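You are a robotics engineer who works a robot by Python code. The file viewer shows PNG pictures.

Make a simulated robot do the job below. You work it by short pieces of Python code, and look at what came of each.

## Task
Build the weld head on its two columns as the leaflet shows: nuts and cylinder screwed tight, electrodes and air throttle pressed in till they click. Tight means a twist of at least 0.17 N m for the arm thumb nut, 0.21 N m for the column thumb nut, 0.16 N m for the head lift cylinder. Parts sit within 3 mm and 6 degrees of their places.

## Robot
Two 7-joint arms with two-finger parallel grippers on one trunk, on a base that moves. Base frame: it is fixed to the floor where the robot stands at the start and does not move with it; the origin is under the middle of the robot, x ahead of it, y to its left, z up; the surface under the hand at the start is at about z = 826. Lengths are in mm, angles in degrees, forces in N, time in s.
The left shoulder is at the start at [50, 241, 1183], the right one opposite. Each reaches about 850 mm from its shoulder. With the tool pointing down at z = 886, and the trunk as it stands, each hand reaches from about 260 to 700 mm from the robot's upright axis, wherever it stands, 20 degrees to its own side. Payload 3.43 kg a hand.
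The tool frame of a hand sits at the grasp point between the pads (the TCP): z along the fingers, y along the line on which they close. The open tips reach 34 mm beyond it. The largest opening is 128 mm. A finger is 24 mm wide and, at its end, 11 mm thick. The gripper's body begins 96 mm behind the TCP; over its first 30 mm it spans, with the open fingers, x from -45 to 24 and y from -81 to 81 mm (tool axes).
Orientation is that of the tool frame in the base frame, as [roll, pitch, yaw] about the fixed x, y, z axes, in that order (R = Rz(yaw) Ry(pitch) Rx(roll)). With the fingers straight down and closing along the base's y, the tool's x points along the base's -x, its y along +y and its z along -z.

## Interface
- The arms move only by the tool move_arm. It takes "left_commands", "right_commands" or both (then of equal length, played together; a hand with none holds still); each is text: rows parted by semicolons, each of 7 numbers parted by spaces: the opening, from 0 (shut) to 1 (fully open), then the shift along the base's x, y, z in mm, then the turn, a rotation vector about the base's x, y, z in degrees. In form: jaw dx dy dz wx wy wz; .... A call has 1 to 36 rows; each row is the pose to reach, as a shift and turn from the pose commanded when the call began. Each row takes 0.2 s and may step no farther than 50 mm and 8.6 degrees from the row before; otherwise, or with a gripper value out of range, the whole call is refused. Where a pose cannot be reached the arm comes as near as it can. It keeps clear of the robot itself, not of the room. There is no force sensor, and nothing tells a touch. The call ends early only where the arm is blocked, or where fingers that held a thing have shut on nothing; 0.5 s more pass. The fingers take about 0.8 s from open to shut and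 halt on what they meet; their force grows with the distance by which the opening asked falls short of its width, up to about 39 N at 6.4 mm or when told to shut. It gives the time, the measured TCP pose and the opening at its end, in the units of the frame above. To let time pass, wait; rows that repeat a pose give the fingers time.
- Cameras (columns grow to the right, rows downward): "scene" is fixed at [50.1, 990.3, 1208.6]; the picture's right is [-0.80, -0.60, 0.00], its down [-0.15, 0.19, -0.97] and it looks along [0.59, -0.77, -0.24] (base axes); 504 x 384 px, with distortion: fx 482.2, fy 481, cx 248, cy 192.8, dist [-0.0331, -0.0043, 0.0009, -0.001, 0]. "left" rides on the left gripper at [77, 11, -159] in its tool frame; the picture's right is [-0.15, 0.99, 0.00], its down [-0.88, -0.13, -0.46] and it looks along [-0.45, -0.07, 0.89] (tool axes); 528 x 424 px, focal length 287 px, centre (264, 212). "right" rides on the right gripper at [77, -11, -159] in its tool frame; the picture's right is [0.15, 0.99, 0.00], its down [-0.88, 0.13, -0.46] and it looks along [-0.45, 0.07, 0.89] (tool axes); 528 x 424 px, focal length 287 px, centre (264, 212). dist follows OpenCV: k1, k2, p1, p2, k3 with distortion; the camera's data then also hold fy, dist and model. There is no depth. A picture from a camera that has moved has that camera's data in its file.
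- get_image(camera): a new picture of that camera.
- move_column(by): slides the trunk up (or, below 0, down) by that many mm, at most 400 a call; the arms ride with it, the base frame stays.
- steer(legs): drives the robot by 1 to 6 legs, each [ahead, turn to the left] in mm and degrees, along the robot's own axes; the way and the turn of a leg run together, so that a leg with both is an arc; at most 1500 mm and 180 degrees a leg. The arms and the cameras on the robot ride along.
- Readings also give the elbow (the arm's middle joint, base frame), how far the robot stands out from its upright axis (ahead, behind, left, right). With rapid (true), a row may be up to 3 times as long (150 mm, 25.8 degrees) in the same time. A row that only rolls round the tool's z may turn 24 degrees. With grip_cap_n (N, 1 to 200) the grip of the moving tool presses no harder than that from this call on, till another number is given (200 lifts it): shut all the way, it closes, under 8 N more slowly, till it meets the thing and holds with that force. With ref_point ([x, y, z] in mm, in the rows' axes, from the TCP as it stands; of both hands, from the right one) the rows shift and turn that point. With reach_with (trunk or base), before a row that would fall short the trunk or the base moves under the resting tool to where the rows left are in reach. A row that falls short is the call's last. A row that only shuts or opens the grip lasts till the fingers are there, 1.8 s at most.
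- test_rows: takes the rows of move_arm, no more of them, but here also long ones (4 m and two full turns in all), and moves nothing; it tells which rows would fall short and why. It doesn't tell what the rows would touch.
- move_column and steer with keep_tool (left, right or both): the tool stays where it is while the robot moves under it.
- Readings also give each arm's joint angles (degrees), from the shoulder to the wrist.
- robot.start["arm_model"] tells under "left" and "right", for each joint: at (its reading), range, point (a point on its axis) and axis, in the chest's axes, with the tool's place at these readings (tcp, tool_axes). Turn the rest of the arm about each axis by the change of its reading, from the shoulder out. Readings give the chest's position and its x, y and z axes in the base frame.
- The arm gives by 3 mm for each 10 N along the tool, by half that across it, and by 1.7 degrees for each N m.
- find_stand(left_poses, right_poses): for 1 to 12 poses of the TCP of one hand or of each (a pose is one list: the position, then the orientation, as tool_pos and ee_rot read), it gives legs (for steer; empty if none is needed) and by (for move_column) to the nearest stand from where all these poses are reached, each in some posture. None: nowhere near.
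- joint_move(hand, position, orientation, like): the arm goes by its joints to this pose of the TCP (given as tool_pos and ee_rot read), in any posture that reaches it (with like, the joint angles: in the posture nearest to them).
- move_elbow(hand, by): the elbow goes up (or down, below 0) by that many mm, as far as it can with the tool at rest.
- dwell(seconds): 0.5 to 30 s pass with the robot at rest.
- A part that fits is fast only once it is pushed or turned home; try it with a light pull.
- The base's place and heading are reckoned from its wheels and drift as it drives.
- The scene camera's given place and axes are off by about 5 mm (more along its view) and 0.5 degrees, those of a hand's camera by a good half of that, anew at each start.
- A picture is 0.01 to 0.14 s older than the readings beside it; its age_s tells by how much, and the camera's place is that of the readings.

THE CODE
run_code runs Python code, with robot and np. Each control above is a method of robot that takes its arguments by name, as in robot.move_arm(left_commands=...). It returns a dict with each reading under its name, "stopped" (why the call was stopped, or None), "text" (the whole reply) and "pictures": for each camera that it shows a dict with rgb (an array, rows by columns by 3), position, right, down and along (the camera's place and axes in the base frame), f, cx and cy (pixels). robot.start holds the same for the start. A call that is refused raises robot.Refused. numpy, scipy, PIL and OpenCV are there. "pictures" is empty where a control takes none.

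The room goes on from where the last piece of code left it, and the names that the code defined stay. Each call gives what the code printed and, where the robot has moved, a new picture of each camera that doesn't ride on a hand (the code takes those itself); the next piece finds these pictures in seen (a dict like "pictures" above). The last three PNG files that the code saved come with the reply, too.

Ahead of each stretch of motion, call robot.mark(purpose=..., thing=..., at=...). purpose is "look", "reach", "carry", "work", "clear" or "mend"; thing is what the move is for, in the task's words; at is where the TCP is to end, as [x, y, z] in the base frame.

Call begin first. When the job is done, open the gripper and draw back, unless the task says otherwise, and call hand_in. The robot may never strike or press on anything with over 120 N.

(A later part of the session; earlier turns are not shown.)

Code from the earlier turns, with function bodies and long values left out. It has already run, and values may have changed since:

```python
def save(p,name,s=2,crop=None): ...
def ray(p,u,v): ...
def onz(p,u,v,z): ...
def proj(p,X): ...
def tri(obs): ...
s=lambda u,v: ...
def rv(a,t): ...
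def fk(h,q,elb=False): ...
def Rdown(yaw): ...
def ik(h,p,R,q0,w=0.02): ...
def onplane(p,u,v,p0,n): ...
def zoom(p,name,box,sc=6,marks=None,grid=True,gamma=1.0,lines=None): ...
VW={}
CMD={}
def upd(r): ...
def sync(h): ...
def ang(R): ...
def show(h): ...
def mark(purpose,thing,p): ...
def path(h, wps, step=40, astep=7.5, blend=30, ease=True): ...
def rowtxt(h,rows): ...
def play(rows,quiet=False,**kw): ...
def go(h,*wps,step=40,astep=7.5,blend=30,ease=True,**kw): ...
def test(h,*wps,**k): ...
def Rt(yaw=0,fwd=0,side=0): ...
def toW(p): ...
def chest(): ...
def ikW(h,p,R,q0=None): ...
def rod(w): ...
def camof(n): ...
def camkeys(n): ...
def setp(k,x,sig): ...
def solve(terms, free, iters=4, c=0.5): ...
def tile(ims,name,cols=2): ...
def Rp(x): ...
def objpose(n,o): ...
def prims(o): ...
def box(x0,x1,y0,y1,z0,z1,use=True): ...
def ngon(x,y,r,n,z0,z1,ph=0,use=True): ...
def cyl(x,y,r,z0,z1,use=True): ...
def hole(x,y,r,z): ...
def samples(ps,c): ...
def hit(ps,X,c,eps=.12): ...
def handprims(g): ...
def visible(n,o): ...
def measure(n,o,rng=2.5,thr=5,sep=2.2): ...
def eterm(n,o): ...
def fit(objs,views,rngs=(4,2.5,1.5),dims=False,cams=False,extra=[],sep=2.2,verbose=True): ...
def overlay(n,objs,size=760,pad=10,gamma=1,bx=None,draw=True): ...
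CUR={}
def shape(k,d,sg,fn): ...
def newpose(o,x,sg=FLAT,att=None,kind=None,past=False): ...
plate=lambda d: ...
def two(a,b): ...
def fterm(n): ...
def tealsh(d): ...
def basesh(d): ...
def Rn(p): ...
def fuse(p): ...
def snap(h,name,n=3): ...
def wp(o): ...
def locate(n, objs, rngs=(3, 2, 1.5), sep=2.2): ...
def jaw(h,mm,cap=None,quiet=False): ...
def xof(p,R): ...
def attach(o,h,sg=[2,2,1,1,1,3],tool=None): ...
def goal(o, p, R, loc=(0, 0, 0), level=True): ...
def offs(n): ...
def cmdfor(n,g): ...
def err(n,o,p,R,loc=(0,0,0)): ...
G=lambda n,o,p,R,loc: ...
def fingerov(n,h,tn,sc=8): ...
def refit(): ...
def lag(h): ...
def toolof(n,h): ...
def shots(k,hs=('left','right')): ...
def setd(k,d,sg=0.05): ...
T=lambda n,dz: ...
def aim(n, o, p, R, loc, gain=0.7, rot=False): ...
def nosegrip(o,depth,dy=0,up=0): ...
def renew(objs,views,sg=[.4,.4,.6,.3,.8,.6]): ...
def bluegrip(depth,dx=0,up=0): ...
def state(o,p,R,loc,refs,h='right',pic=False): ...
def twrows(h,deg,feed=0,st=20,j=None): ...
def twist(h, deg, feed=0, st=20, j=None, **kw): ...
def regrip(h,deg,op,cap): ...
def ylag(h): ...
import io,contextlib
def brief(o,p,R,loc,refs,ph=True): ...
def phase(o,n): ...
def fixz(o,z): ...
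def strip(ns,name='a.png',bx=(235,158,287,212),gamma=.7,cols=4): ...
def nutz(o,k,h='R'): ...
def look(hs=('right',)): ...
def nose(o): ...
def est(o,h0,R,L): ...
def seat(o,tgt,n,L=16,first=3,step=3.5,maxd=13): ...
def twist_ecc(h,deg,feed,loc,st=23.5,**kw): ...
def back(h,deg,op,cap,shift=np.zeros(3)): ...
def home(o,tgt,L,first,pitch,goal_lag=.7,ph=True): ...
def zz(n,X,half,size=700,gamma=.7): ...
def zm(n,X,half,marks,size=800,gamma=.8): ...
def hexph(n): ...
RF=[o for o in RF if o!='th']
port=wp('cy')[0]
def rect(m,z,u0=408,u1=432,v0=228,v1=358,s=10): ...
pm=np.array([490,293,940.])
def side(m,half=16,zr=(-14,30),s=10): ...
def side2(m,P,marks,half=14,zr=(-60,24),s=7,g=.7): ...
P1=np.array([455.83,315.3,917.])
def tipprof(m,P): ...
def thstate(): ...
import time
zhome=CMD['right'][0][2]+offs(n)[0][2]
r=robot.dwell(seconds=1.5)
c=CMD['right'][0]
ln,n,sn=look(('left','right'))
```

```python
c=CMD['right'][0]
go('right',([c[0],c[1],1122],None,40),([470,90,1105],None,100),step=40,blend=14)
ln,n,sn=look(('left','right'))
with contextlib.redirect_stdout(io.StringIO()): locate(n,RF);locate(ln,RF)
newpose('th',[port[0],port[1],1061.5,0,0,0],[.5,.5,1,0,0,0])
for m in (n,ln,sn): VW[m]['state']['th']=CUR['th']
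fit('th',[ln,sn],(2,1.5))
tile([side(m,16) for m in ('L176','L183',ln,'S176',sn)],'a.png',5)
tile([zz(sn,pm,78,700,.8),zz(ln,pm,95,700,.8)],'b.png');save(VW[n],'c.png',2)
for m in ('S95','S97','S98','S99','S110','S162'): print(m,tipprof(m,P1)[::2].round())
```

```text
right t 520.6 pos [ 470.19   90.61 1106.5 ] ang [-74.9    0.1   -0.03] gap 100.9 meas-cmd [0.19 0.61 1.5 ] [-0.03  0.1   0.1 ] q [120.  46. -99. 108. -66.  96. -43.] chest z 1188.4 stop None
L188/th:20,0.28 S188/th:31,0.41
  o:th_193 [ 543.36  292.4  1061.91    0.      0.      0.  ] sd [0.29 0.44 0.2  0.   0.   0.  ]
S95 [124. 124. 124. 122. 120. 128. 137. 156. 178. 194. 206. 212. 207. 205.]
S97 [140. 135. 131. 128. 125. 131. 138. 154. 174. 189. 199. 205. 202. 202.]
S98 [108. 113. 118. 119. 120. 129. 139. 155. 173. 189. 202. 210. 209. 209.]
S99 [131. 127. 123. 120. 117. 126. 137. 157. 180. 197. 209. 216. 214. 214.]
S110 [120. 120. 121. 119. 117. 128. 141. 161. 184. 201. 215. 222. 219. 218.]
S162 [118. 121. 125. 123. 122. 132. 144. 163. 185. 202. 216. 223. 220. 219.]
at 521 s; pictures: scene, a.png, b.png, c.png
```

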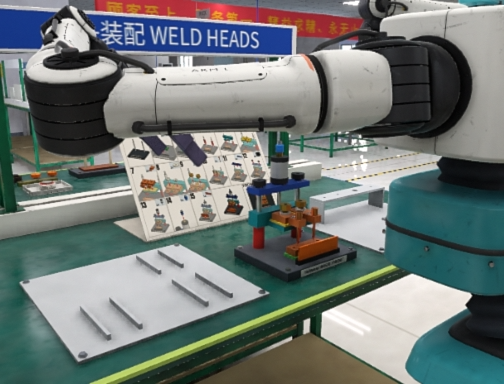

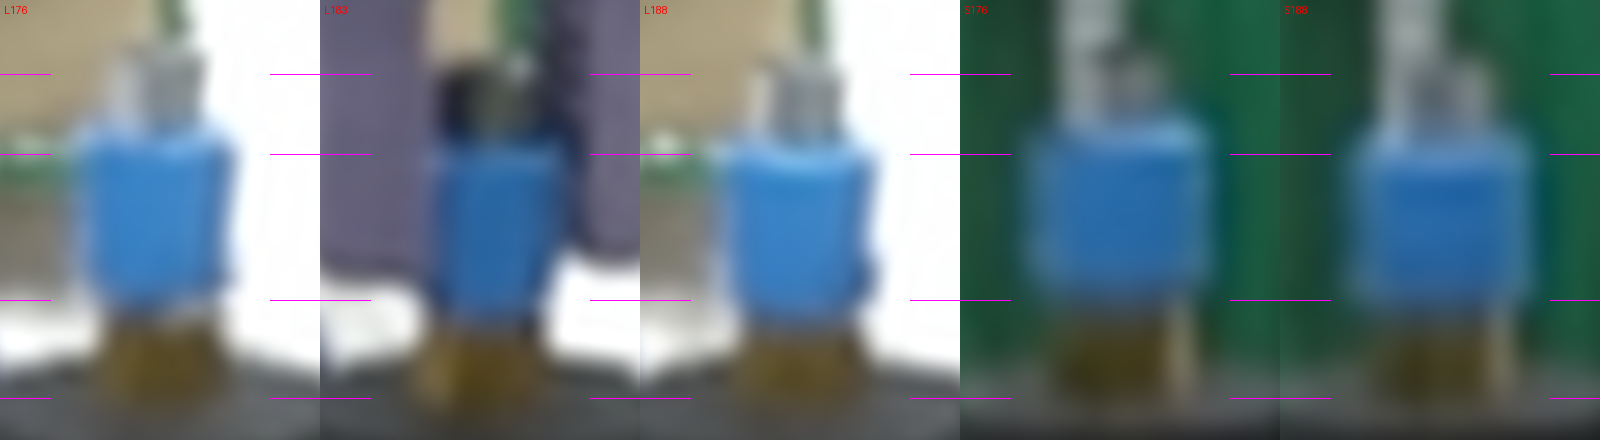

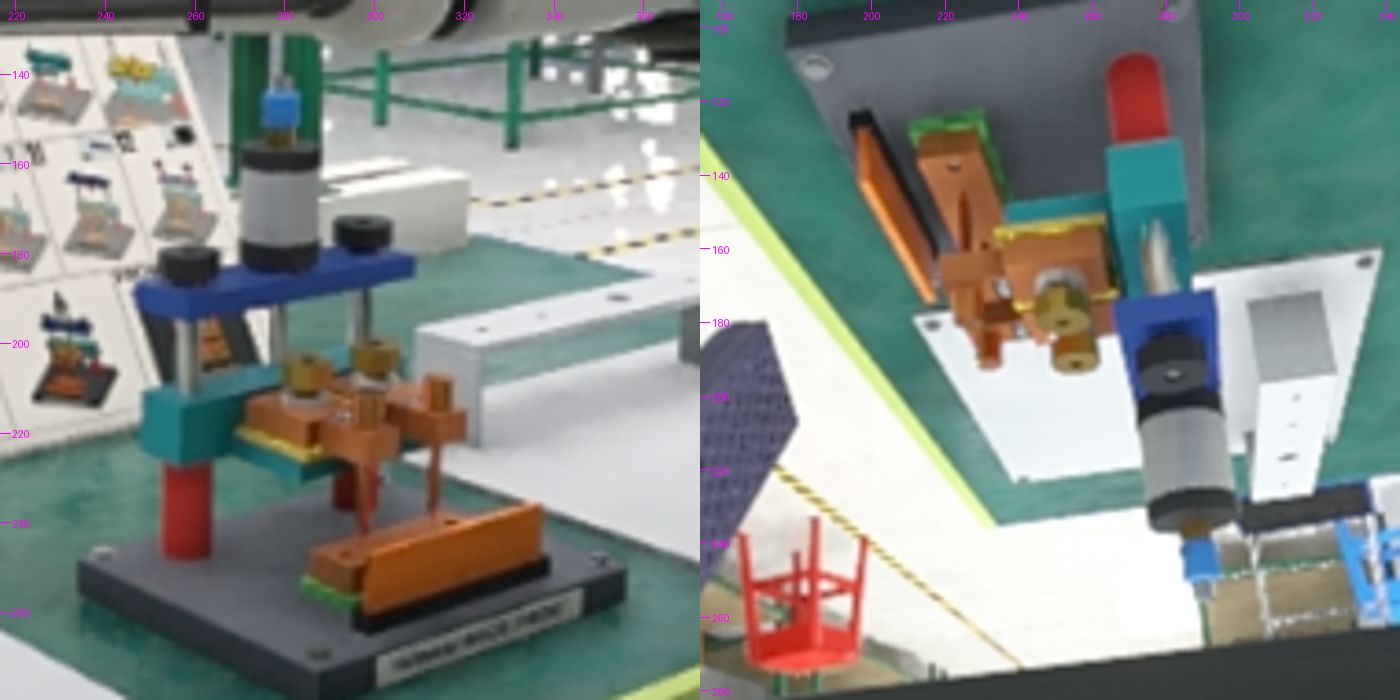

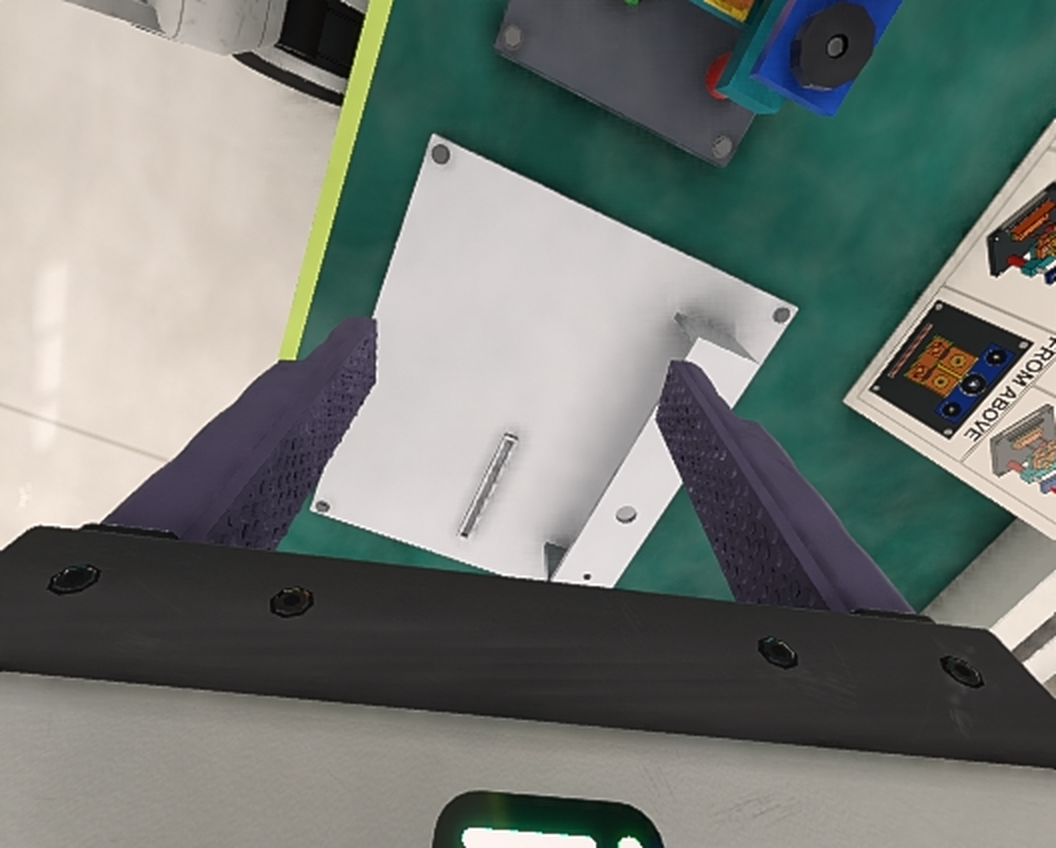

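Request:
hand_in()

```text
Handed in.
```

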